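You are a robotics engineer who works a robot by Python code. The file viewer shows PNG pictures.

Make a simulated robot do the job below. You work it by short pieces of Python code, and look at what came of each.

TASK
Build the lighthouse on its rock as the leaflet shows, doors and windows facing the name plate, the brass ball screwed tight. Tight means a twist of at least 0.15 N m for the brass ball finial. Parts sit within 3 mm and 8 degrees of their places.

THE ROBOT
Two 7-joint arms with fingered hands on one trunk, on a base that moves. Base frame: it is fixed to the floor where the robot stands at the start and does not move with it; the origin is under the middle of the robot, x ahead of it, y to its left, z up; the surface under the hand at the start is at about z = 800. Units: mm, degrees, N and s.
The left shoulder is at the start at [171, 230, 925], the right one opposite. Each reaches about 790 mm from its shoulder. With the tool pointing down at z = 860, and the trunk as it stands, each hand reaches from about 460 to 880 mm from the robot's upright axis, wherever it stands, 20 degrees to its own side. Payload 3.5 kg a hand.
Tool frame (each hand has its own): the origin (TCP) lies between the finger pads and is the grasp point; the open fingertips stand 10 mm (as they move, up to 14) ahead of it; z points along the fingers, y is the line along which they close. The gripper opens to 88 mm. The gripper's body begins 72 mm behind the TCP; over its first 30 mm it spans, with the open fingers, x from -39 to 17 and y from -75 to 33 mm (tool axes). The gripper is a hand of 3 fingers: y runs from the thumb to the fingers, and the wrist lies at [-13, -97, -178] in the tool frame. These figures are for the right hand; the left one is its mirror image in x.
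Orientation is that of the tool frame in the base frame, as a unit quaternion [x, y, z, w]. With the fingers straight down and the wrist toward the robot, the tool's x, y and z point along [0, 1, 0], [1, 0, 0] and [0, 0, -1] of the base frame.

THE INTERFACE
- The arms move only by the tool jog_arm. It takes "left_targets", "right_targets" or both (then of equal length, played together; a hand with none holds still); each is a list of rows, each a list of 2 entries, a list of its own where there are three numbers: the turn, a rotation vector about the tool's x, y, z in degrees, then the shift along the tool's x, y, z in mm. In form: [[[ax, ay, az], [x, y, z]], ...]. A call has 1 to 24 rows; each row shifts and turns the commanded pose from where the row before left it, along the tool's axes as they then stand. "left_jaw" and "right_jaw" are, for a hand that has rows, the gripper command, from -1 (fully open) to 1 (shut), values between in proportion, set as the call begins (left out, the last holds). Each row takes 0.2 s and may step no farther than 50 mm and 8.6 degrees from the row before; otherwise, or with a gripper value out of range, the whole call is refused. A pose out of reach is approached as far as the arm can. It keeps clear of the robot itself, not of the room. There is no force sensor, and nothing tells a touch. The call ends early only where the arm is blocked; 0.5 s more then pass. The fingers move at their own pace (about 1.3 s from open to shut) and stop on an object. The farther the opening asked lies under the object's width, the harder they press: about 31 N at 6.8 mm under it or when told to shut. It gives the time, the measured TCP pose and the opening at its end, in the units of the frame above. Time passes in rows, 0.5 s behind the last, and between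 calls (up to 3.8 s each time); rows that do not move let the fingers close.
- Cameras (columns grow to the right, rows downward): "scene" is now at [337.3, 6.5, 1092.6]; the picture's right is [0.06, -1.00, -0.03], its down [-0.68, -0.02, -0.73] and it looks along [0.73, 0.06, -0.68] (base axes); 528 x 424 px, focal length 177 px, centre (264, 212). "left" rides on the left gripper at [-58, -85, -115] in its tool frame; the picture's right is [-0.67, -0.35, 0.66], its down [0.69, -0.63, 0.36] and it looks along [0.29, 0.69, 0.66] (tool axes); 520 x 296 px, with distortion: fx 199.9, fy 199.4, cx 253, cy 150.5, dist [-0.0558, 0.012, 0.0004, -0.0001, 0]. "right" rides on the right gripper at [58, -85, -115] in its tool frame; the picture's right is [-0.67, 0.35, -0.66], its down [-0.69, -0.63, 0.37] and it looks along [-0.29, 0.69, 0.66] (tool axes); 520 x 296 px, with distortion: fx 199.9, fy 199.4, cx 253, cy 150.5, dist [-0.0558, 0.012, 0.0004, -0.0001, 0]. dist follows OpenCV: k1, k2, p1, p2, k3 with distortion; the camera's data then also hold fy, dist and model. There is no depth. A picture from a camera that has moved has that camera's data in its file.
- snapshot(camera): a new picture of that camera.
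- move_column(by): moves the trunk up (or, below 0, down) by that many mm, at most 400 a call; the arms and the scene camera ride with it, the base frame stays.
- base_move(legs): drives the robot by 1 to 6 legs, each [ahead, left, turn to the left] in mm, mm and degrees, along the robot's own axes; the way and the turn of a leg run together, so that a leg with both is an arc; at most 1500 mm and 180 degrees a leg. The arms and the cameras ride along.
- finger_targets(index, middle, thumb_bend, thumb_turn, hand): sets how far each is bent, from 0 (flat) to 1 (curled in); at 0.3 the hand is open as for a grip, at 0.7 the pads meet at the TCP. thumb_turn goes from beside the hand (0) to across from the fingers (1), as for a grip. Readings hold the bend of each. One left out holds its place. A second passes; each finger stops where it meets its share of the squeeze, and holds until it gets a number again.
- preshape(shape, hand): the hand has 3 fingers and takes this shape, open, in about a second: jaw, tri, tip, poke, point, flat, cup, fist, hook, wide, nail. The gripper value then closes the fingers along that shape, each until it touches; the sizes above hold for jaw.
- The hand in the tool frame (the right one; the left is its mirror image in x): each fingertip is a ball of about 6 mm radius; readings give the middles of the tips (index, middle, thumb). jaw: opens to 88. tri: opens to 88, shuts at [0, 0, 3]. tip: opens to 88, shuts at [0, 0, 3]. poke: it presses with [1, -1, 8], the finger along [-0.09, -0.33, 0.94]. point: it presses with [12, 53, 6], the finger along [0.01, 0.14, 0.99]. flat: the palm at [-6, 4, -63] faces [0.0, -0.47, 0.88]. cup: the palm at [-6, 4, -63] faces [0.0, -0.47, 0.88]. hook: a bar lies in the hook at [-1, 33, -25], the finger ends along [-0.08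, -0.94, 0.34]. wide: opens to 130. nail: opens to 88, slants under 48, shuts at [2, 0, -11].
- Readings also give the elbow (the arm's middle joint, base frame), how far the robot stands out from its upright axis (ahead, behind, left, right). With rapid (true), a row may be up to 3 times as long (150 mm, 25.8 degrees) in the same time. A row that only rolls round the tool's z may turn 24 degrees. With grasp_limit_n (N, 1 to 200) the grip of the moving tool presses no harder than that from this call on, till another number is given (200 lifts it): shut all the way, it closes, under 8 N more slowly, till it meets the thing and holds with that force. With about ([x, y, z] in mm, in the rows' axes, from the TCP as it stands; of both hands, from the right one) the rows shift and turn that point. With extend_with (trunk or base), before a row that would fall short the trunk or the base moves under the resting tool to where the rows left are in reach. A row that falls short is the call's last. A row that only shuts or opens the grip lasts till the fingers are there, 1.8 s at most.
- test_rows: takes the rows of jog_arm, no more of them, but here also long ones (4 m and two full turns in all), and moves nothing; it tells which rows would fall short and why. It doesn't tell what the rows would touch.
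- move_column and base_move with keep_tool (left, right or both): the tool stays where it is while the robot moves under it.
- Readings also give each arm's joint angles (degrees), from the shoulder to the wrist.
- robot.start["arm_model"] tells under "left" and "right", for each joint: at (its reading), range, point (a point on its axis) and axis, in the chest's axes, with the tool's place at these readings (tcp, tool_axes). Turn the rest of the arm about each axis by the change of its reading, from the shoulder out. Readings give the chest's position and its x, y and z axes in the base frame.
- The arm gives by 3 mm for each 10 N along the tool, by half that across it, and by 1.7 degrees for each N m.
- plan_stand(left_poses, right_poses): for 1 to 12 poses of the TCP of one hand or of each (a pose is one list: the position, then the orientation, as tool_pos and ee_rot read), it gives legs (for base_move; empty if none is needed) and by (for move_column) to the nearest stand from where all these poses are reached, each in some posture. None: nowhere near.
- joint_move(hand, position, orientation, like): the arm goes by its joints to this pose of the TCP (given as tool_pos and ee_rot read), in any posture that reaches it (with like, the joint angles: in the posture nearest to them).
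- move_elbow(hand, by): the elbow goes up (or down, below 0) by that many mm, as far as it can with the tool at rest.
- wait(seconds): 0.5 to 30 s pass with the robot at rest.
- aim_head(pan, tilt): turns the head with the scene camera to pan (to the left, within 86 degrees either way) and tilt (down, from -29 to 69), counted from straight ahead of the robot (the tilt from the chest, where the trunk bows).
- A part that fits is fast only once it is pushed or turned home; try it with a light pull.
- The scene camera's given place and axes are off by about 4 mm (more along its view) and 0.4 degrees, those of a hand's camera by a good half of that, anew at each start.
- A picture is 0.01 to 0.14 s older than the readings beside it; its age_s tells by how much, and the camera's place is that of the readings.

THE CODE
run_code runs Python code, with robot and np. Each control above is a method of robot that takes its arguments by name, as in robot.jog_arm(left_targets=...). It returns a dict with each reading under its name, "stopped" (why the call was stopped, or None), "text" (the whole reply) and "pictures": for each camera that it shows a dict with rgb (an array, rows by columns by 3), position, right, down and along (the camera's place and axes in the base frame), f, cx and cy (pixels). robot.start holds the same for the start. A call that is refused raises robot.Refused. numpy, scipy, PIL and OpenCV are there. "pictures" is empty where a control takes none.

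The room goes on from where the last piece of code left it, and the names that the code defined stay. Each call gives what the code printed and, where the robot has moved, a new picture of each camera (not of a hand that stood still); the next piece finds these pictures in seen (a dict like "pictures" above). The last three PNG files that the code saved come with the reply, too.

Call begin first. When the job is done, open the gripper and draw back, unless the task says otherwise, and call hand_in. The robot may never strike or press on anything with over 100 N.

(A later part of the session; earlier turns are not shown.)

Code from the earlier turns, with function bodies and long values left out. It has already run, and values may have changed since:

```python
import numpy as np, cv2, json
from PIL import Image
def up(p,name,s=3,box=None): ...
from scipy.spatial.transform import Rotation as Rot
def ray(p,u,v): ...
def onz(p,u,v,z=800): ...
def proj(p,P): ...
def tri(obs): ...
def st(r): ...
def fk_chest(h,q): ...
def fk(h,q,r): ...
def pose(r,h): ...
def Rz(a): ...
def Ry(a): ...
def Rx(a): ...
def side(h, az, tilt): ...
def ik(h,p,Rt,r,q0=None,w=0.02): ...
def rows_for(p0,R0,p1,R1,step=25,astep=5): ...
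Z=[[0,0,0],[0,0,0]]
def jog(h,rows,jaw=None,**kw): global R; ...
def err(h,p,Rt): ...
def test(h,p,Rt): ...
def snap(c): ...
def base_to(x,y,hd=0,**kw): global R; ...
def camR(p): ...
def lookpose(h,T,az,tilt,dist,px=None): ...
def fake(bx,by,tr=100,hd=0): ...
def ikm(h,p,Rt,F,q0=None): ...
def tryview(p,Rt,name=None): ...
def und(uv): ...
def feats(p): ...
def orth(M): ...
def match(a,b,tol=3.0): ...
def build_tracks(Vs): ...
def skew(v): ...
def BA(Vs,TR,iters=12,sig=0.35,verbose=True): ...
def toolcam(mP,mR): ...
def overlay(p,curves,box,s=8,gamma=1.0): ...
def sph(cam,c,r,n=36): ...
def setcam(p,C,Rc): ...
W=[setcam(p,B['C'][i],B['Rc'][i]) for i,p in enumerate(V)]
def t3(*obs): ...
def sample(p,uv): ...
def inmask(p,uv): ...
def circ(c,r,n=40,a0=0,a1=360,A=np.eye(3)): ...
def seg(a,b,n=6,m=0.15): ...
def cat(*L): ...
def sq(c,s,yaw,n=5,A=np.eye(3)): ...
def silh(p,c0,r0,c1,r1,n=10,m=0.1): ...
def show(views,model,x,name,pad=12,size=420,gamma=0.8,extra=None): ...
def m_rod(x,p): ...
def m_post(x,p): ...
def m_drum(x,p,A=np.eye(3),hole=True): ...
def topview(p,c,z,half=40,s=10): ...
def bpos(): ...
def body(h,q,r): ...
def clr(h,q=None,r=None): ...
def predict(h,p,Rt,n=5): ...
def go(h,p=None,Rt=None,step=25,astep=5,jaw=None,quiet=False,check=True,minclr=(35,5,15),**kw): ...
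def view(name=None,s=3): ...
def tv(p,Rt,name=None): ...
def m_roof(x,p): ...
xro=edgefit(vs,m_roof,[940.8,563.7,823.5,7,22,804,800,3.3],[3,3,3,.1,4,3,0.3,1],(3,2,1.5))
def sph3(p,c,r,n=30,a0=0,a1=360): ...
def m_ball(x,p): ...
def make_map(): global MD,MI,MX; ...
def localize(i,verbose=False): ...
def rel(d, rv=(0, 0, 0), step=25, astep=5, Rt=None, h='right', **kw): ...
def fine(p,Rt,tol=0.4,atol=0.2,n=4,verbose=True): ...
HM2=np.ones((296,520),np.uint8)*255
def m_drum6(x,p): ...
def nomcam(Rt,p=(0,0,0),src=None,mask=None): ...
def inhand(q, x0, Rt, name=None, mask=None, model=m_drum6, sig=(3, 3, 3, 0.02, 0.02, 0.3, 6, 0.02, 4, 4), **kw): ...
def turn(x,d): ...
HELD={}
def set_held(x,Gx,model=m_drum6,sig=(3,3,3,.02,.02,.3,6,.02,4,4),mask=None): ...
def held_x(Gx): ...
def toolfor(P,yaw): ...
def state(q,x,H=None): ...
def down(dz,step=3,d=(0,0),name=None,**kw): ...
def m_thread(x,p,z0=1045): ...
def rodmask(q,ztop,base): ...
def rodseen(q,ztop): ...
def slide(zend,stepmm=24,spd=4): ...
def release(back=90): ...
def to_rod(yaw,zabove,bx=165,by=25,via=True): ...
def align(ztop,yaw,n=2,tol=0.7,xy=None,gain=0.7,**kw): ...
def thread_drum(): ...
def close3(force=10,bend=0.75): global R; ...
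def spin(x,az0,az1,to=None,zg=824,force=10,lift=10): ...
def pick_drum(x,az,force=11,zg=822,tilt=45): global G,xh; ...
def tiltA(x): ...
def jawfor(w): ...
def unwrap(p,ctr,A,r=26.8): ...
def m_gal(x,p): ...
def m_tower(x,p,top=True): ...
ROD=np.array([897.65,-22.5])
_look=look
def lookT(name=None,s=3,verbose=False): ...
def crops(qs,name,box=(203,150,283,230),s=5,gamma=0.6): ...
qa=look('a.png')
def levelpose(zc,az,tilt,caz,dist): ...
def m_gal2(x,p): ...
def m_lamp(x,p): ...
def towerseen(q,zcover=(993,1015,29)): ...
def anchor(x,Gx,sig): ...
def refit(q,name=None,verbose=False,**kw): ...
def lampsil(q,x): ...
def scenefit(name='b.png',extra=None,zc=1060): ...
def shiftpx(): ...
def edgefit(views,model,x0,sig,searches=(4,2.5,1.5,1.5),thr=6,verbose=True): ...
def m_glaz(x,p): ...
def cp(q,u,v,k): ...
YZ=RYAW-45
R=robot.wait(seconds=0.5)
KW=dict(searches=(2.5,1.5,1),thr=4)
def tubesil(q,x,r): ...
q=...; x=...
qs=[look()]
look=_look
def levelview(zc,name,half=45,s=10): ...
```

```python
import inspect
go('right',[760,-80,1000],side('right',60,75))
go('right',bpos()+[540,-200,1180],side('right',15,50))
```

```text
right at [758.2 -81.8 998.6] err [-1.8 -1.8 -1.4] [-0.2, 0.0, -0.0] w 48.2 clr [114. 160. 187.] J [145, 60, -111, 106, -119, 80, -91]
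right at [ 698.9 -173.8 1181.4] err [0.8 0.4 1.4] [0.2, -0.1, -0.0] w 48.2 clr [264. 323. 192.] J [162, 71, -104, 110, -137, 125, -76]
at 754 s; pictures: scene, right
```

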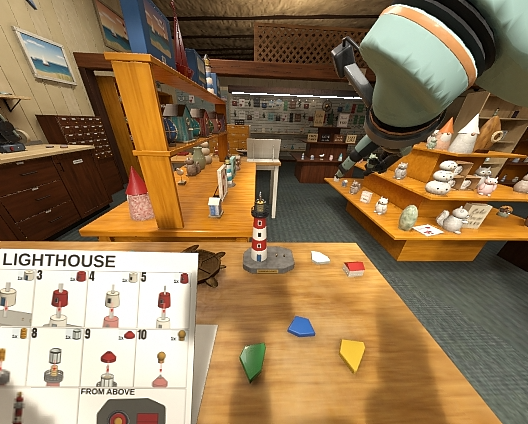

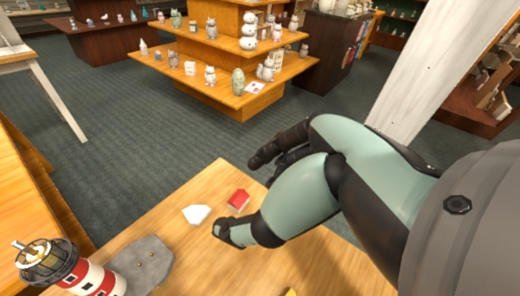

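```python
base_to(110,25)
base_to(110,300)
R=robot.aim_head(pan=0,tilt=10)
s=snap('scene'); up(s,'a.png',3)
```

```text
base [115.2, 27.9, 0.3] stopped None dt 1.5
base [108.9, 291.1, -0.0] stopped None dt 2.3
at 759 s; pictures: scene, right, left, a.png
```

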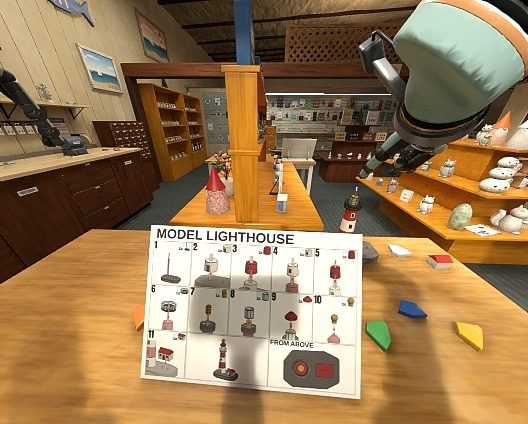

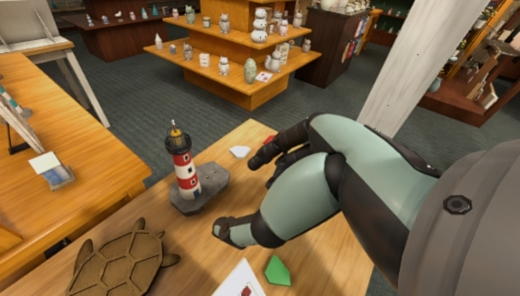

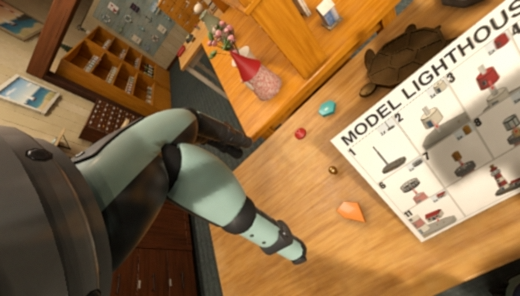

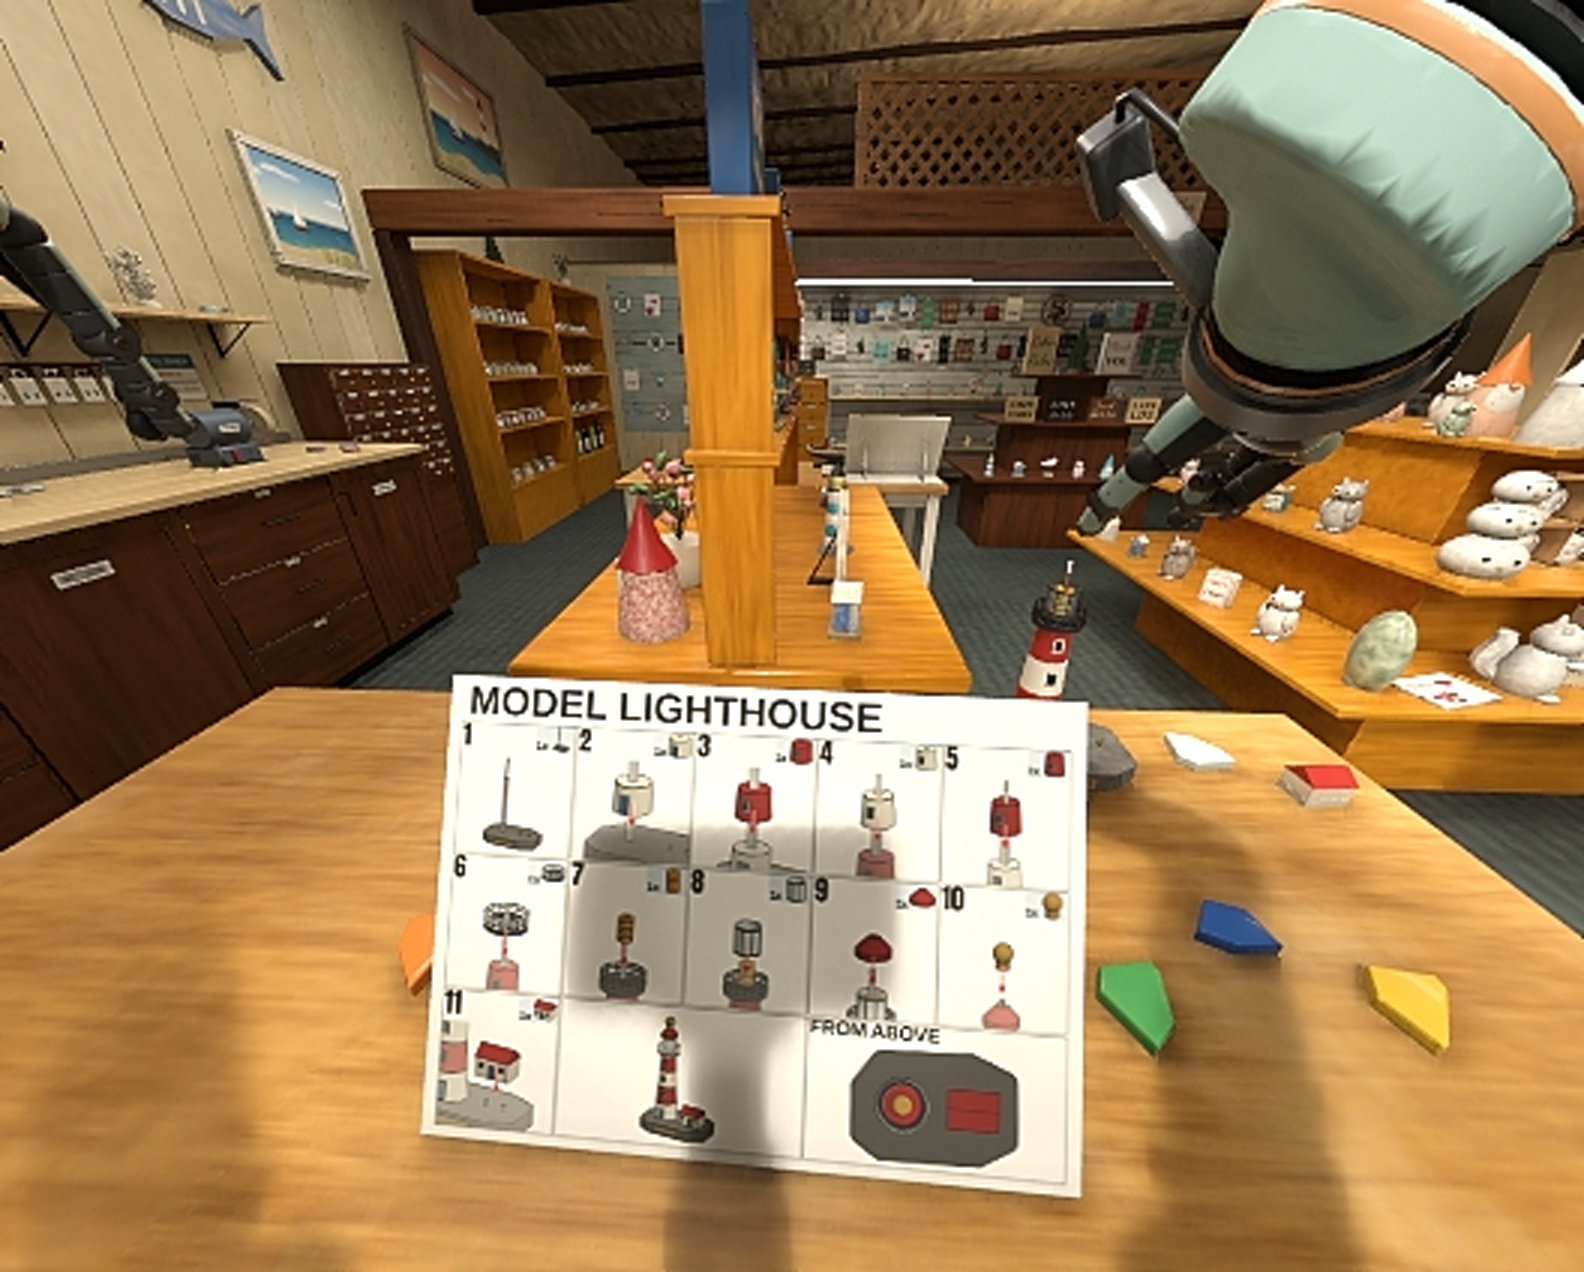

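```python
RO=xro[:2].copy()
for bx,by in((165,950),(175,900),(175,850),(175,920)):
    F=fake(bx,by)
    for az in(-30,-20,-10,0,10,20):
        out=[]
        for tilt in(45,55,65,90):
            q,e,m=ikm('right',np.r_[RO,808],side('right',az,tilt),F)
            out.append('t%d e%.1f m%d clr%s'%(tilt,e,m,clr('right',q,F).astype(int).tolist()))
        print(bx,by,az,' | '.join(out))
```

```text
165 950 -30 t45 e7.8 m9 clr[118, 602, 30] | t55 e18.9 m9 clr[114, 596, 42] | t65 e33.1 m9 clr[109, 590, 51] | t90 e77.3 m9 clr[98, 579, 65]
165 950 -20 t45 e0.0 m23 clr[70, 594, 30] | t55 e2.2 m9 clr[108, 590, 41] | t65 e18.1 m9 clr[106, 585, 50] | t90 e65.8 m9 clr[99, 577, 64]
165 950 -10 t45 e0.0 m22 clr[49, 583, 30] | t55 e0.0 m23 clr[53, 581, 41] | t65 e4.1 m9 clr[101, 579, 50] | t90 e54.1 m9 clr[99, 575, 64]
165 950 0 t45 e0.0 m20 clr[31, 571, 30] | t55 e0.0 m22 clr[31, 571, 41] | t65 e0.0 m24 clr[51, 571, 50] | t90 e42.5 m9 clr[97, 573, 64]
165 950 10 t45 e0.0 m18 clr[11, 559, 30] | t55 e0.0 m22 clr[10, 560, 41] | t65 e0.0 m24 clr[25, 562, 50] | t90 e31.2 m9 clr[95, 571, 63]
165 950 20 t45 e0.0 m14 clr[-14, 546, 30] | t55 e0.0 m22 clr[-10, 549, 41] | t65 e0.0 m24 clr[5, 554, 50] | t90 e20.7 m9 clr[92, 568, 63]
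175 900 -30 t45 e1.9 m9 clr[93, 603, 30] | t55 e12.3 m9 clr[89, 596, 41] | t65 e25.7 m9 clr[83, 588, 51] | t90 e68.3 m9 clr[69, 573, 65]
175 900 -20 t45 e0.0 m22 clr[37, 594, 30] | t55 e0.0 m23 clr[51, 590, 41] | t65 e10.3 m9 clr[80, 584, 50] | t90 e56.9 m9 clr[71, 572, 65]
175 900 -10 t45 e0.0 m21 clr[22, 583, 30] | t55 e0.0 m23 clr[20, 581, 41] | t65 e0.0 m24 clr[43, 579, 50] | t90 e45.2 m9 clr[71, 571, 64]
175 900 0 t45 e0.0 m20 clr[8, 571, 30] | t55 e0.0 m22 clr[3, 571, 41] | t65 e0.0 m24 clr[12, 571, 50] | t90 e33.4 m9 clr[70, 570, 64]
175 900 10 t45 e0.0 m16 clr[-10, 559, 30] | t55 e0.0 m21 clr[-14, 560, 41] | t65 e0.0 m23 clr[-7, 562, 50] | t90 e21.9 m9 clr[68, 568, 63]
175 900 20 t45 e0.0 m12 clr[-29, 546, 30] | t55 e0.0 m20 clr[-32, 549, 41] | t65 e0.0 m23 clr[-24, 554, 50] | t90 e10.9 m9 clr[65, 566, 63]
175 850 -30 t45 e6.4 m9 clr[69, 602, 30] | t55 e15.9 m9 clr[64, 594, 42] | t65 e28.3 m9 clr[58, 586, 51] | t90 e68.9 m9 clr[43, 568, 65]
175 850 -20 t45 e0.0 m23 clr[21, 594, 30] | t55 e0.1 m19 clr[41, 590, 41] | t65 e12.8 m9 clr[56, 583, 50] | t90 e57.8 m9 clr[45, 568, 65]
175 850 -10 t45 e0.0 m22 clr[4, 583, 30] | t55 e0.0 m23 clr[2, 581, 41] | t65 e0.0 m21 clr[28, 579, 50] | t90 e46.2 m9 clr[45, 568, 64]
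175 850 0 t45 e0.0 m20 clr[-10, 571, 30] | t55 e0.0 m22 clr[-14, 571, 41] | t65 e0.0 m24 clr[-5, 571, 50] | t90 e34.4 m9 clr[45, 567, 64]
175 850 10 t45 e0.0 m17 clr[-26, 559, 30] | t55 e0.0 m21 clr[-29, 560, 41] | t65 e0.0 m23 clr[-26, 562, 50] | t90 e22.7 m9 clr[44, 566, 64]
175 850 20 t45 e0.0 m13 clr[-40, 546, 30] | t55 e0.0 m20 clr[-44, 549, 41] | t65 e0.0 m23 clr[-38, 554, 50] | t90 e11.3 m9 clr[41, 565, 63]
175 920 -30 t45 e1.0 m10 clr[102, 603, 30] | t55 e11.7 m9 clr[99, 596, 41] | t65 e25.4 m9 clr[93, 589, 51] | t90 e68.8 m9 clr[80, 575, 65]
175 920 -20 t45 e0.0 m22 clr[46, 594, 30] | t55 e0.0 m23 clr[59, 590, 41] | t65 e10.2 m9 clr[90, 585, 50] | t90 e57.3 m9 clr[81, 574, 65]
175 920 -10 t45 e0.0 m21 clr[30, 583, 30] | t55 e0.0 m23 clr[28, 581, 41] | t65 e0.0 m24 clr[52, 579, 50] | t90 e45.6 m9 clr[81, 573, 64]
175 920 0 t45 e0.0 m20 clr[16, 571, 30] | t55 e0.0 m22 clr[11, 571, 41] | t65 e0.0 m24 clr[21, 571, 50] | t90 e33.9 m9 clr[80, 571, 64]
175 920 10 t45 e0.0 m16 clr[-3, 559, 30] | t55 e0.0 m21 clr[-7, 560, 41] | t65 e0.0 m23 clr[1, 562, 50] | t90 e22.4 m9 clr[78, 569, 63]
175 920 20 t45 e0.0 m12 clr[-24, 546, 30] | t55 e0.0 m20 clr[-25, 549, 41] | t65 e0.0 m23 clr[-16, 554, 50] | t90 e11.6 m9 clr[75, 567, 63]
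at 759 s; pictures: none, as the robot has not moved
```

```python
look=_look
base_to(110,975)
base_to(165,975)
R=robot.aim_head(pan=-25,tilt=20)
F=R
for az in(-20,-15,-10,-5,0):
    out=[]
    for tilt in(45,55,65):
        q,e,m=ikm('right',np.r_[RO,808],side('right',az,tilt),F)
        out.append('t%d e%.1f m%d clr%s'%(tilt,e,m,clr('right',q,F).astype(int).tolist()))
    print(az,' | '.join(out))
```

```text
base [107.9, 990.4, 0.2] stopped None dt 3.9
base [166.4, 979.8, -0.1] stopped None dt 1.6
-20 t45 e0.0 m23 clr[79, 594, 30] | t55 e0.6 m11 clr[118, 590, 41] | t65 e16.9 m9 clr[119, 586, 50]
-15 t45 e0.0 m22 clr[67, 589, 30] | t55 e0.0 m23 clr[79, 586, 41] | t65 e9.8 m9 clr[117, 582, 50]
-10 t45 e0.0 m21 clr[59, 583, 30] | t55 e0.0 m23 clr[63, 581, 41] | t65 e3.1 m9 clr[114, 579, 50]
-5 t45 e0.0 m21 clr[49, 577, 30] | t55 e0.0 m23 clr[53, 576, 41] | t65 e0.0 m23 clr[82, 575, 50]
0 t45 e0.0 m20 clr[39, 571, 30] | t55 e0.0 m22 clr[41, 571, 41] | t65 e0.0 m24 clr[62, 571, 50]
at 766 s; pictures: scene, right, left
```

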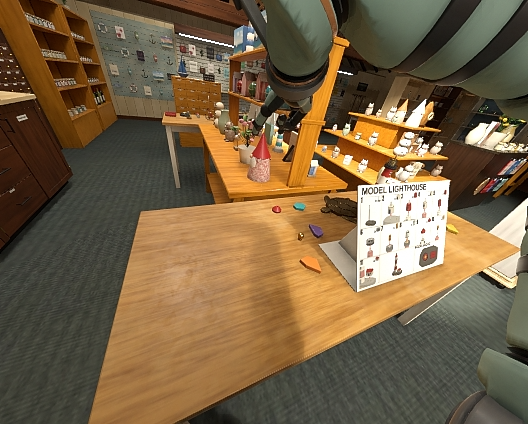

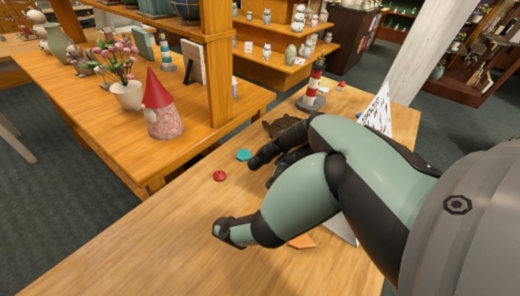

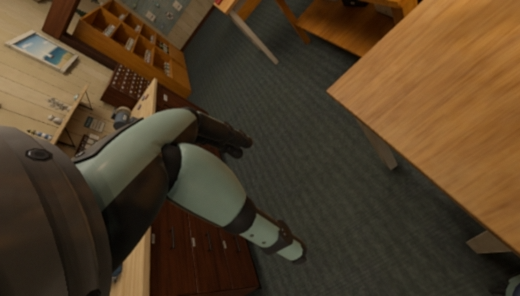

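```python
G=side('right',-10,45)
go('right',[790,700,1080],G)
go('right',[880,620,920],G)
qs=[look()]
for p,az,tl in(([915,585,860],-10,45),([925,555,850],-15,50),([900,600,835],-10,35),([941,563,850],-10,45)):
    go('right',p,side('right',az,tl)); qs.append(look(verbose=True))
RS=qs
xro2=edgefit(qs,m_roof,xro,[3,3,3,1,1,2,1,1])
show(qs,m_roof,xro2,'a.png',size=520)
```

```text
right at [ 789.4  700.7 1080.7] err [-0.6  0.7  0.7] [-0.3, 0.1, 0.0] w 48.2 clr [188. 711. 188.] J [146, 65, -113, 101, -149, 125, -55]
right at [881.7 622.6 917.1] err [ 1.7  2.6 -2.9] [0.0, 0.3, 0.1] w 48.2 clr [ 81. 647. 143.] J [119, 62, -112, 84, -152, 98, -40]
right at [915.  583.4 860.5] err [ 0.  -1.6  0.5] [0.4, -0.4, -0.0] w 48.2 clr [ 51. 605.  84.] J [109, 58, -109, 71, -152, 86, -38]
loc n 55 near 21 d [-0.17 -0.01  0.47] [ 0.03  0.01 -0.02] sd [0.26 0.19 0.24]
right at [923.9 554.2 850.4] err [-1.1 -0.8  0.4] [-0.0, 0.1, -0.1] w 48.2 clr [ 53. 580.  81.] J [106, 53, -108, 56, -144, 86, -48]
loc n 34 near 12 d [-0.06  0.12  0.26] [ 0.   -0.04 -0.04] sd [0.29 0.3  0.32]
right at [902.  600.  835.4] err [2.  0.  0.4] [0.0, 0.0, -0.2] w 48.2 clr [ 61. 625.  45.] J [111, 56, -120, 79, -159, 86, -16]
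loc n 46 near 24 d [-0.62 -0.22  0.29] [ 0.04  0.   -0.04] sd [0.25 0.21 0.24]
right at [938.2 563.8 849. ] err [-2.8  0.8 -1. ] [-0.1, 0.2, 0.0] w 48.2 clr [ 55. 583.  75.] J [109, 53, -115, 59, -143, 77, -38]
loc n 35 near 12 d [-0.15 -0.23  0.25] [-0.05 -0.04 -0.02] sd [0.34 0.25 0.28]
fit [941.58 563.   822.17   7.    20.86 807.65 800.56   3.22] n [42, 28, 18, 42, 11] medabs [0.11, 0.11, 0.23, 0.12, 0.13]
at 775 s; pictures: scene, right, a.png
```

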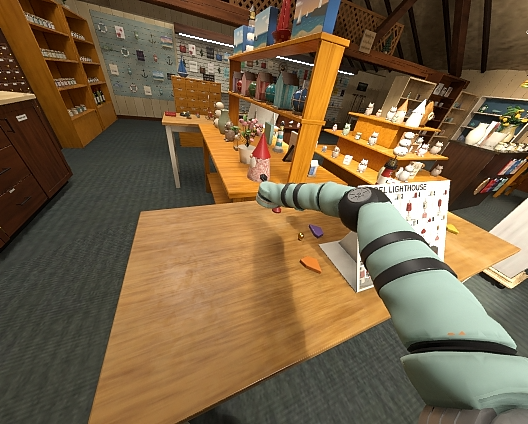

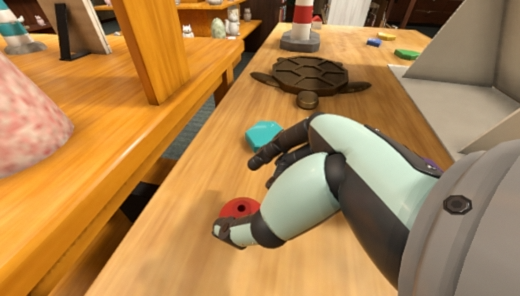

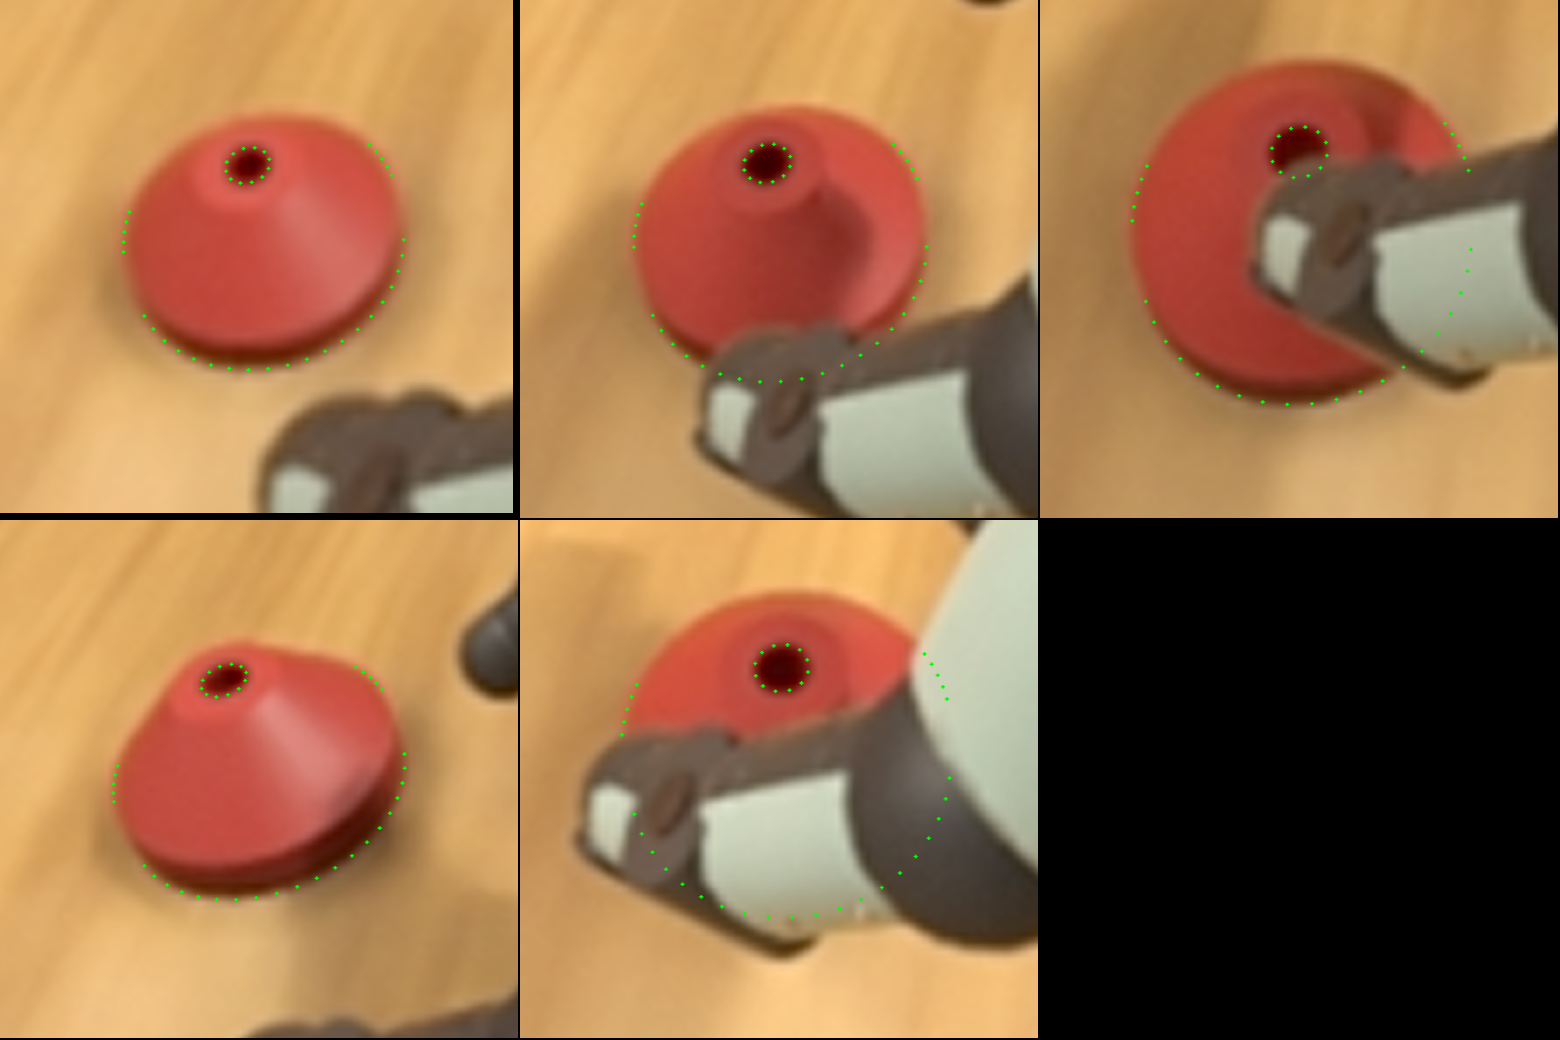

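```python
go('right',[900,610,860],side('right',-10,40))
for az,tl,p in((-15,25,[880,640,850]),(-15,20,[880,640,850]),(-20,25,[860,680,850]),(-20,25,[880,690,845]),(-20,30,[880,690,835])):
    Rt=side('right',az,tl); c=nomcam(Rt,p,src=W[-1]); d=c['position']-np.r_[RO,805]
    print(az,tl,p,'el',np.degrees(np.arcsin(d[2]/np.linalg.norm(d))).round(),'dist',np.linalg.norm(d).round(),proj(c,np.r_[RO,805]),predict('right',p,Rt),test('right',p,Rt)[:80])
q=RS[3]; uv=proj(q,np.r_[RO,808])[0]
Image.fromarray(overlay(q,[],(uv[0]-25,uv[1]-25,uv[0]+25,uv[1]+25),18,0.5)).save('a.png')
```

```text
right at [900.2 610.2 860.3] err [0.2 0.2 0.3] [-0.1, -0.3, 0.1] w 48.2 clr [ 70. 633.  80.] J [115, 56, -119, 80, -153, 87, -24]
-15 25 [880, 640, 850] el 35.0 dist 255.0 [[219.78 174.43]] [ 74. 642.  38.] every row is in reach
right fingertips at the last pose, as now bent (base frame
-15 20 [880, 640, 850] el 32.0 dist 256.0 [[224.69 178.27]] [ 74. 643.  28.] every row is in reach
right fingertips at the last pose, as now bent (base frame
-20 25 [860, 680, 850] el 30.0 dist 292.0 [[206.59 162.14]] [ 80. 652.  38.] every row is in reach
right fingertips at the last pose, as now bent (base frame
-20 25 [880, 690, 845] el 29.0 dist 289.0 [[218.96 151.79]] [ 81. 654.  33.] every row is in reach
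right fingertips at the last pose, as now bent (base frame
-20 30 [880, 690, 835] el 29.0 dist 282.0 [[211.93 141.34]] [ 81. 653.  33.] every row is in reach
right fingertips at the last pose, as now bent (base frame
at 776 s; pictures: scene, right, a.png
```

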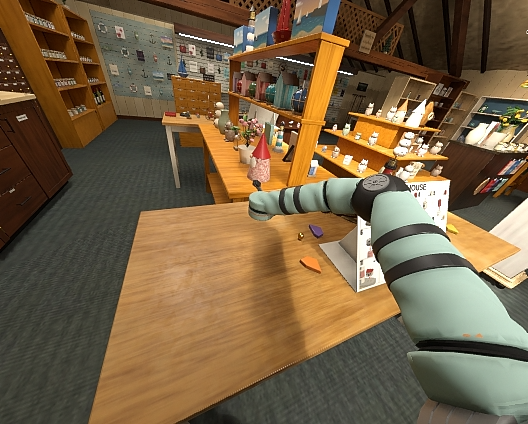

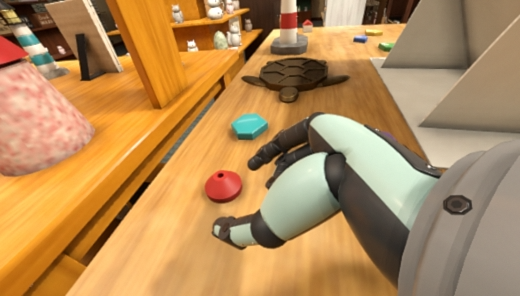

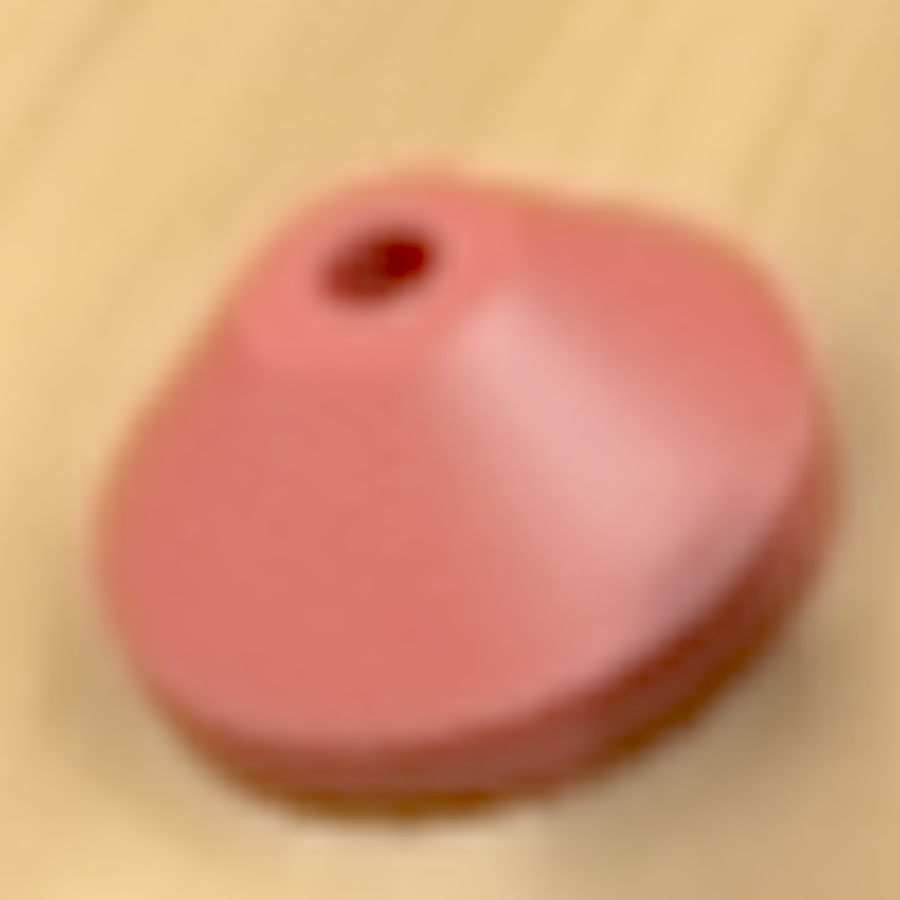

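```python
qs=RS+[look()]
go('right',[885,640,840],side('right',-15,28)); qs.append(look()); RS=qs
def m_roof2(x,p):
    # x: top centre xyz, rim r, rim-top depth below top, hole r, yaw, H, tiltx, tilty, top r
    A=tiltA(x); top=np.array(x[:3]); n=A[:,2]; v=A.T@(p['position']-top); a=np.degrees(np.arctan2(v[1],v[0]))
    el=np.degrees(np.arctan2(v[2],np.hypot(v[0],v[1]))); w=180 if el>50 else 112
    return cat(circ(top,x[5],12,A=A),circ(top-n*x[4],x[3],int(w/4),a-w,a+w,A=A),circ(top-n*x[7],x[3],16,a-65,a+65,A=A))
x0=np.r_[xro2[:3],20.9,15.5,3.2,0,21.8,0,0]
xr2=edgefit(qs,m_roof2,x0,[3,3,3,1,2,1,.01,2,.5,.5],searches=(1.5,1,1,0.8))
print(xr2, 'rim top',xr2[2]-xr2[4],'bottom',xr2[2]-xr2[7])
show([qs[i] for i in(0,1,2,3,5,6)],m_roof2,xr2,'a.png',size=520,pad=5,gamma=0.6)
print([q['tips'].tolist() for q in qs])
```

```text
right at [886.5 640.4 838.4] err [ 1.5  0.4 -1.6] [0.0, 0.2, -0.2] w 48.2 clr [ 86. 674.  37.] J [115, 49, -125, 83, -162, 98, -6]
fit [941.65 562.7  821.74  20.83  14.31   3.21   0.    21.84  -0.02  -0.15] n [72, 48, 35, 56, 19, 56, 56] medabs [0.1, 0.08, 0.17, 0.16, 0.09, 0.16, 0.08]
[941.65 562.7  821.74  20.83  14.31   3.21   0.    21.84  -0.02  -0.15] rim top 807.4343817972845 bottom 799.9009148837808
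[[[0.0, 31.0, 4.0], [-7.5, -3.7, -39.7], [-0.1, -30.7, 2.0]], [[0.0, 31.0, 4.0], [-7.5, -3.7, -39.7], [-0.1, -30.7, 2.0]], [[0.0, 31.0, 4.0], [-7.5, -3.7, -39.7], [-0.1, -30.7, 2.0]], [[0.0, 31.0, 4.0], [-7.5, -3.7, -39.7], [-0.1, -30.7, 2.0]], [[0.0, 31.0, 4.0], [-7.5, -3.7, -39.7], [-0.1, -30.7, 2.0]], [[0.0, 31.0, 4.0], [-7.5, -3.7, -39.7], [-0.1, -30.7, 2.0]], [[0.0, 31.0, 4.0], [-7.5, -3.7, -39.7], [-0.1, -30.7, 2.0]]]
at 778 s; pictures: scene, right, a.png
```

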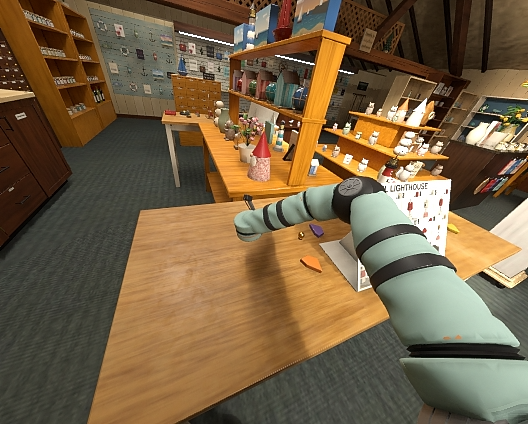

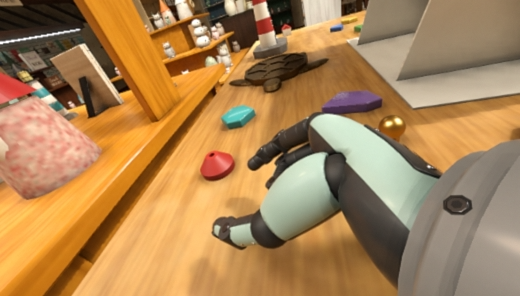

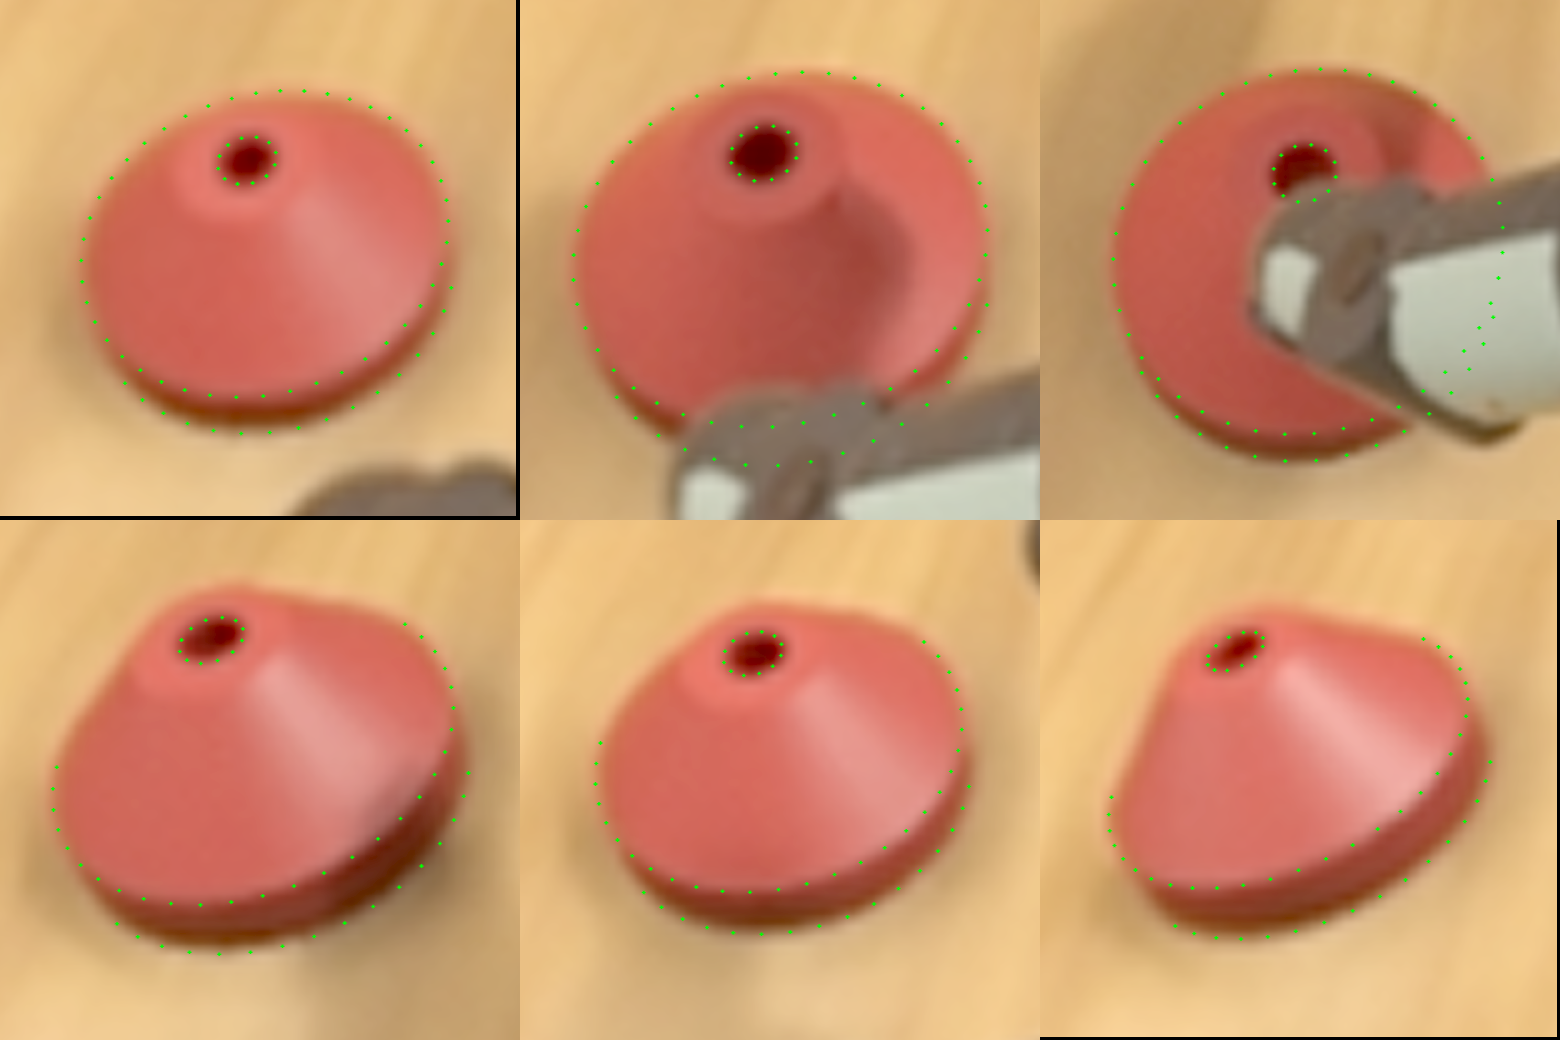

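```python
RO=xr2[:2].copy()
go('right',[900,610,865],side('right',-12,40),quiet=True)
G=side('right',-12,45)
go('right',np.r_[RO-2.2*Rz(-12)[:2,0],850],G)
for w in(40,52):
    jog('right',[Z],jaw=jawfor(w)); T=[]
    for k in range(3):
        jog('right',[Z]); T.append(R['right_fingertips'])
    print(w,R['right_gripper_width'],np.mean(T,0).round(1).tolist(),R['right_bend'])
```

```text
right at [940.9 562.9 847.9] err [ 1.4  -0.26 -2.1 ] [0.2, -0.1, -0.2] w 48.2 clr [ 62. 585.  73.] J [110, 51, -117, 56, -140, 78, -38]
40 38.5 [[-0.1, 26.0, 3.4], [-6.7, -3.2, -39.7], [0.3, -25.7, 2.4]] [0.51, 0.93, 0.53, 1.0]
52 51.7 [[0.3, 31.6, 3.9], [-6.7, -3.2, -39.7], [-0.2, -32.5, 3.1]] [0.46, 0.93, 0.47, 1.0]
at 784 s; pictures: scene, right
```

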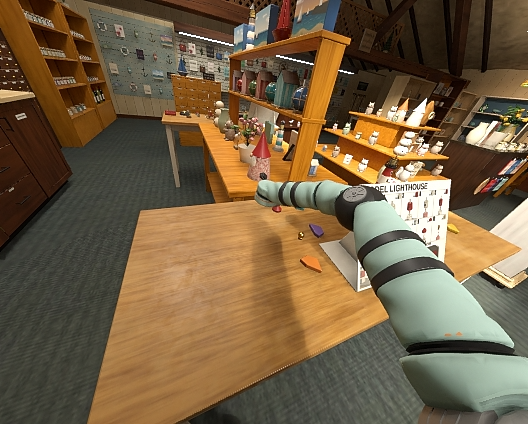

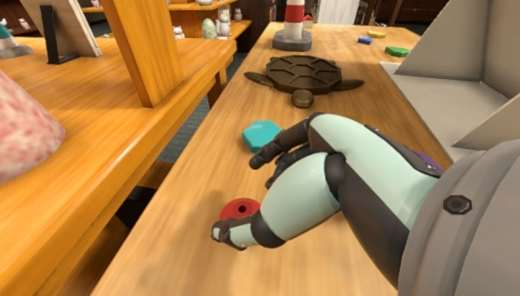

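```python
G=side('right',-12,45)@Rot.from_rotvec([-1,0,0],degrees=True).as_matrix()
PC=np.array([0,0,3.1])
tgt=np.r_[RO,806.9]-G@PC; print(tgt)
go('right',tgt+[0,0,18],G,step=8); q1=look()
go('right',tgt+[0,0,6],G,step=4); q2=look(verbose=True)
for q in(q1,q2):
    q['mask']=HM2
    x=edgefit([q],m_roof2,xr2,[2,2,.3,.02,.02,.3,.01,.02,.1,.1],searches=(2,1.5,1))
    print('pinch',q['tp']+q['tR']@PC,'roof',x[:3],'tips',(q['tp']+q['tips'][[0,2]]@q['tR'].T).round(1).tolist())
show([q1,q2],m_roof2,x,'a.png',size=700,pad=25,gamma=0.6)
```

```text
[939.52 563.21 809.09]
right at [940.2 565.2 828.5] err [0.68 1.99 1.41] [-0.3, 0.4, -0.1] w 51.7 clr [ 65. 588.  53.] J [108, 49, -117, 55, -141, 78, -37]
right at [938.9 563.4 817.4] err [-0.62  0.19  2.31] [0.1, -0.3, -0.2] w 51.7 clr [ 61. 586.  40.] J [106, 49, -117, 55, -142, 77, -34]
loc n 26 near 10 d [-0.48 -0.38  0.09] [-0.01 -0.03 -0.04] sd [0.27 0.24 0.27]
fit [941.52 562.97 821.72  20.83  14.31   3.31   0.    21.84  -0.06  -0.14] n [31] medabs [0.12]
pinch [941.74 563.96 826.16] roof [941.52 562.97 821.72] tips [[935.5, 533.0, 826.4], [948.8, 595.7, 825.4]]
fit [941.86 563.09 821.75  20.83  14.31   3.29   0.    21.84  -0.03  -0.15] n [36] medabs [0.12]
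pinch [939.45 561.77 814.22] roof [941.86 563.09 821.75] tips [[933.2, 530.8, 814.2], [946.5, 593.5, 813.8]]
at 786 s; pictures: scene, right, a.png
```

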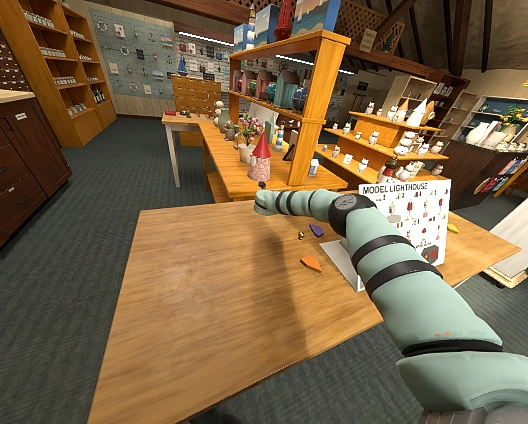

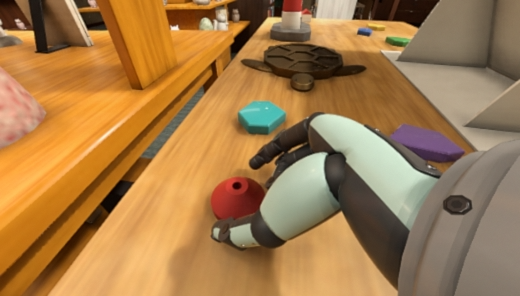

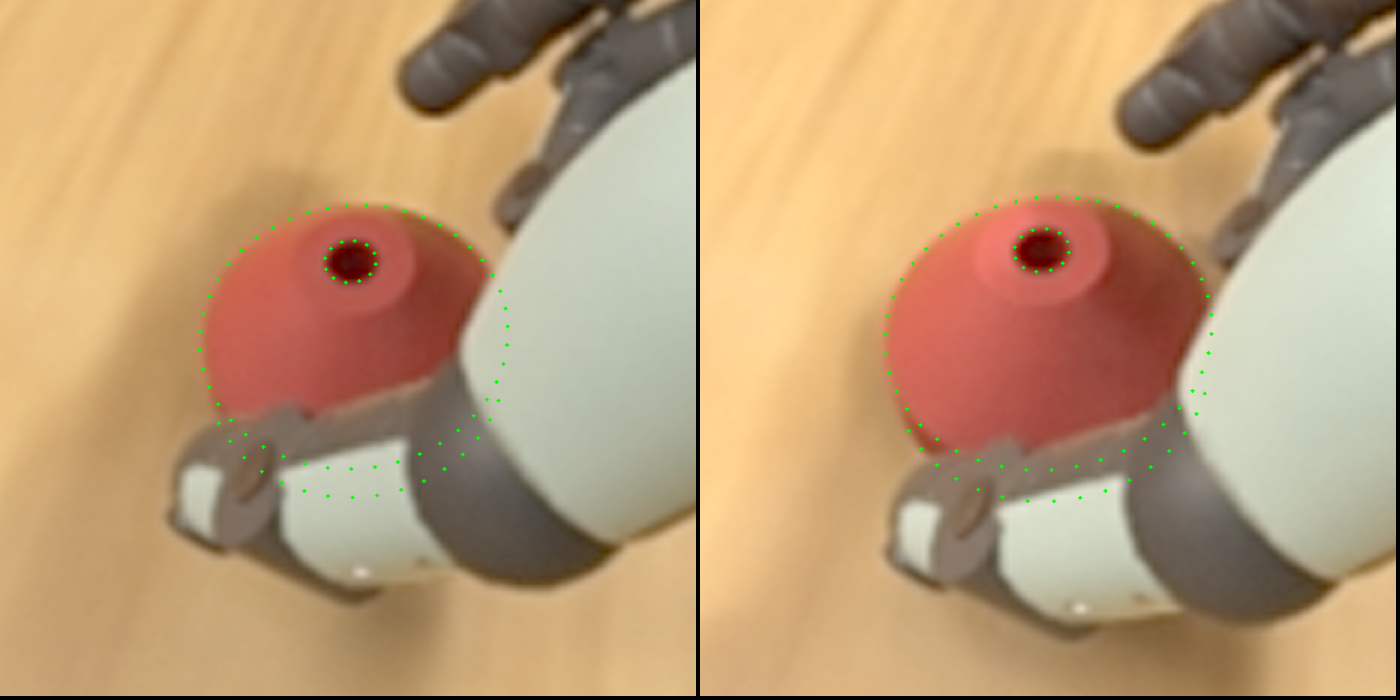

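```python
def rchk():
    q=look(); q['mask']=HM2
    x=edgefit([q],m_roof2,xr2,[2,2,.3,.02,.02,.3,.01,.02,.1,.1],searches=(2,1.5,1),verbose=False)
    pc=q['tp']+q['tR']@PC
    print('pinch',pc,'roof',x[:3],'d',x[:2]-pc[:2],'tips',(q['tp']+q['tips'][[0,2]]@q['tR'].T).round(1).tolist()); return q,x,pc
rel([2.2,1.2,-4],step=3,Rt=q2['tR']); q,x,pc=rchk()
rel(np.r_[0.7*(x[:2]-pc[:2]),807.0-pc[2]],step=2,Rt=q['tR']); q,x,pc=rchk()
show([q],m_roof2,x,'a.png',size=700,pad=25,gamma=0.6)
```

```text
pinch [941.89 562.73 809.02] roof [941.8  562.92 821.68] d [-0.09  0.19] tips [[935.6, 531.7, 809.0], [949.0, 594.4, 808.5]]
pinch [941.21 564.5  808.18] roof [941.48 563.11 821.79] d [ 0.27 -1.39] tips [[934.9, 533.5, 808.1], [948.3, 596.2, 807.7]]
at 787 s; pictures: scene, right, a.png
```

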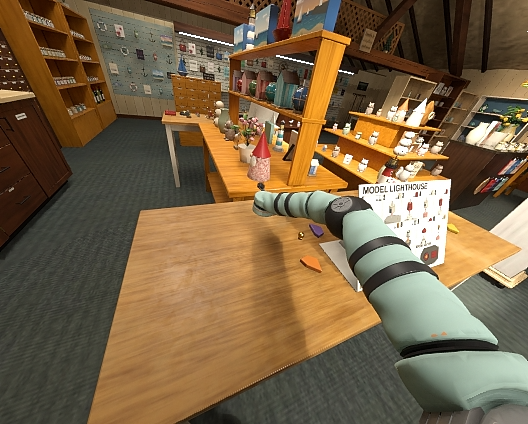

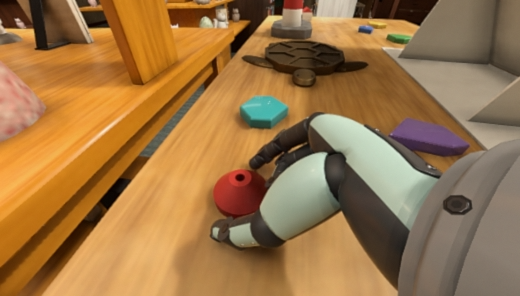

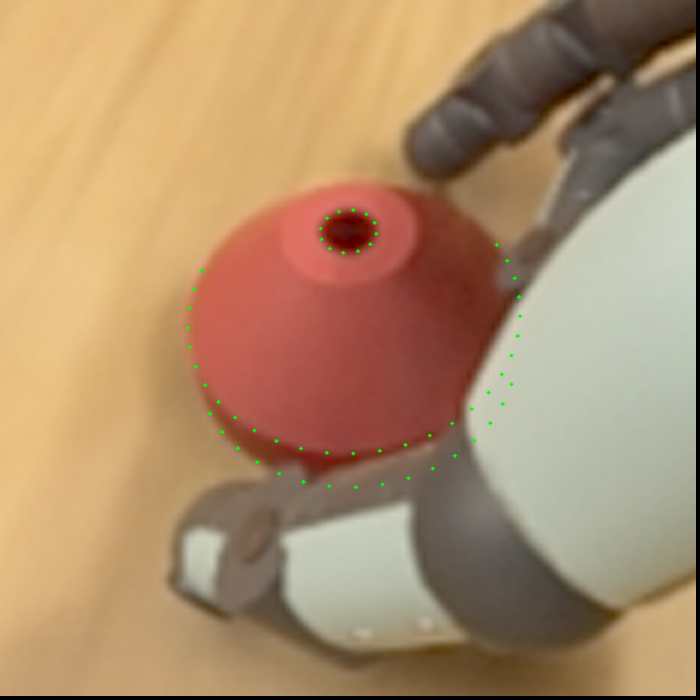

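```python
rel([0.2,-1.0,-1.5],step=2,Rt=q['tR']); q,x,pc=rchk()
print(R['right_tool_pos'],R['right_fingertips'],Rot.from_matrix(q['tR']@G.T).as_rotvec(degrees=True))
```

```text
pinch [940.84 562.77 807.54] roof [941.66 562.62 821.77] d [ 0.82 -0.15] tips [[934.6, 531.8, 807.4], [948.4, 594.4, 808.4]]
[940.1, 563.5, 809.7] [[0.3, 31.6, 3.9], [-6.7, -3.2, -39.7], [1.0, -32.5, 2.6]] [ 0.19 -0.37 -0.14]
at 788 s; pictures: scene
```

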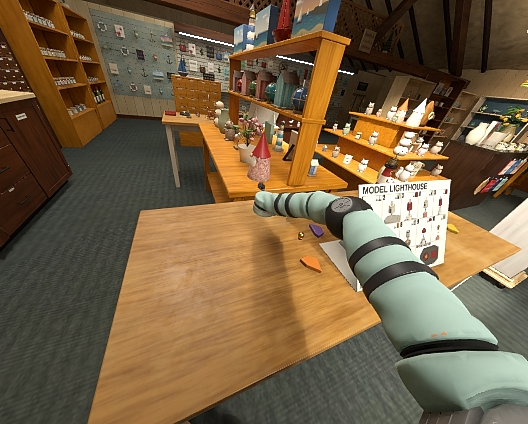

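```python
rel([0.5,0,0.3],step=2,Rt=q['tR'])
jog('right',[Z],jaw=1,grasp_limit_n=7); jog('right',[Z,Z])
print(R['right_gripper_width'],R['right_fingertips'],R['right_bend'])
qa,x,pc=rchk()
show([qa],m_roof2,x,'a.png',size=700,pad=25,gamma=0.6)
```

```text
37.0 [[-0.4, 23.2, 3.9], [-7.2, -2.9, -44.3], [0.8, -26.7, 1.7]] [0.54, 0.96, 0.5, 1.0]
Traceback (most recent call last):
  File "code123", line 4, in <module>
    qa,x,pc=rchk()
            ~~~~^^
  File "code121", line 3, in rchk
    x=edgefit([q],m_roof2,xr2,[2,2,.3,.02,.02,.3,.01,.02,.1,.1],searches=(2,1.5,1),verbose=False)
  File "code104", line 16, in edgefit
    s_=least_squares(f,x,loss='soft_l1',x_scale=np.minimum(sig,1)); x=s_.x
  File "code104", line 15, in f
    def f(x): return np.concatenate([((proj(p,model(x,p)[0])-e)*nn).sum(1)*w/0.3 for p,(e,nn,w) in zip(views,data)]+[(x-x0)/sig])
                                       ~~~~~~~~~~~~~~~~~~~~~^~
ValueError: operands could not be broadcast together with shapes (73,2) (56,2)
at 790 s; pictures: scene, right
```

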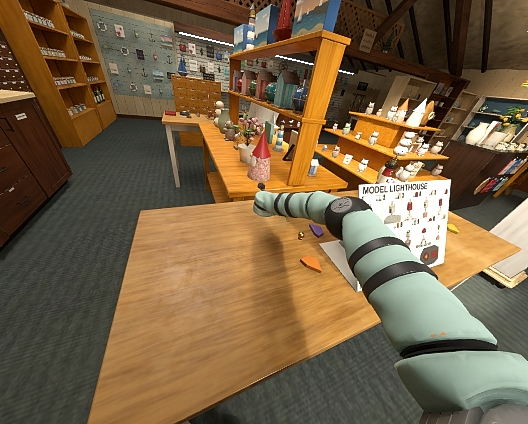

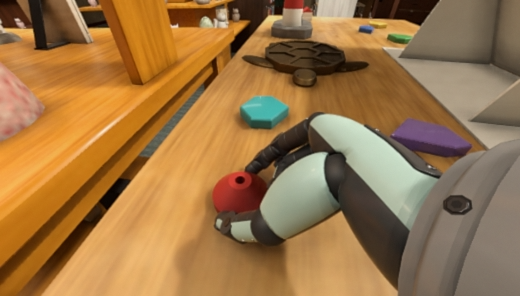

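```python
def m_roof3(x,p):
    A=tiltA(x); top=np.array(x[:3]); n=A[:,2]; v=A.T@(p['position']-top); a=np.degrees(np.arctan2(v[1],v[0]))
    return cat(circ(top,x[5],16,A=A),circ(top,x[10],14,a-100,a+100,A=A),circ(top-n*x[4],x[3],44,a-150,a+150,A=A),circ(top-n*x[7],x[3],16,a-80,a+80,A=A))
xr3=edgefit(RS+[q1,q2],m_roof3,np.r_[xr2,8.0],[1,1,1,.3,.5,.3,.01,.5,.1,.1,1],searches=(1.5,1,0.8))
qa=W[-1]
Image.fromarray(np.hstack([overlay(q,[],(200,150,290,250),8,0.6),overlay(qa,[(proj(qa,m_roof3(xr3,qa)[0]),(0,255,0))],(200,150,290,250),8,0.6)])).save('a.png')
print(qa['tp'],(qa['tp']+qa['tips'][[0,2]]@qa['tR'].T).round(1).tolist())
```

```text
fit [941.64 562.86 821.75  20.82  14.18   3.25  -0.    21.73  -0.02  -0.14   7.98] n [89, 66, 39, 88, 18, 88, 85, 43, 49] medabs [0.09, 0.08, 0.2, 0.17, 0.16, 0.17, 0.09, 0.28, 0.31]
[940.17 562.33 809.08] [[937.4, 539.1, 806.3], [947.8, 588.0, 808.2]]
at 790 s; pictures: a.png
```

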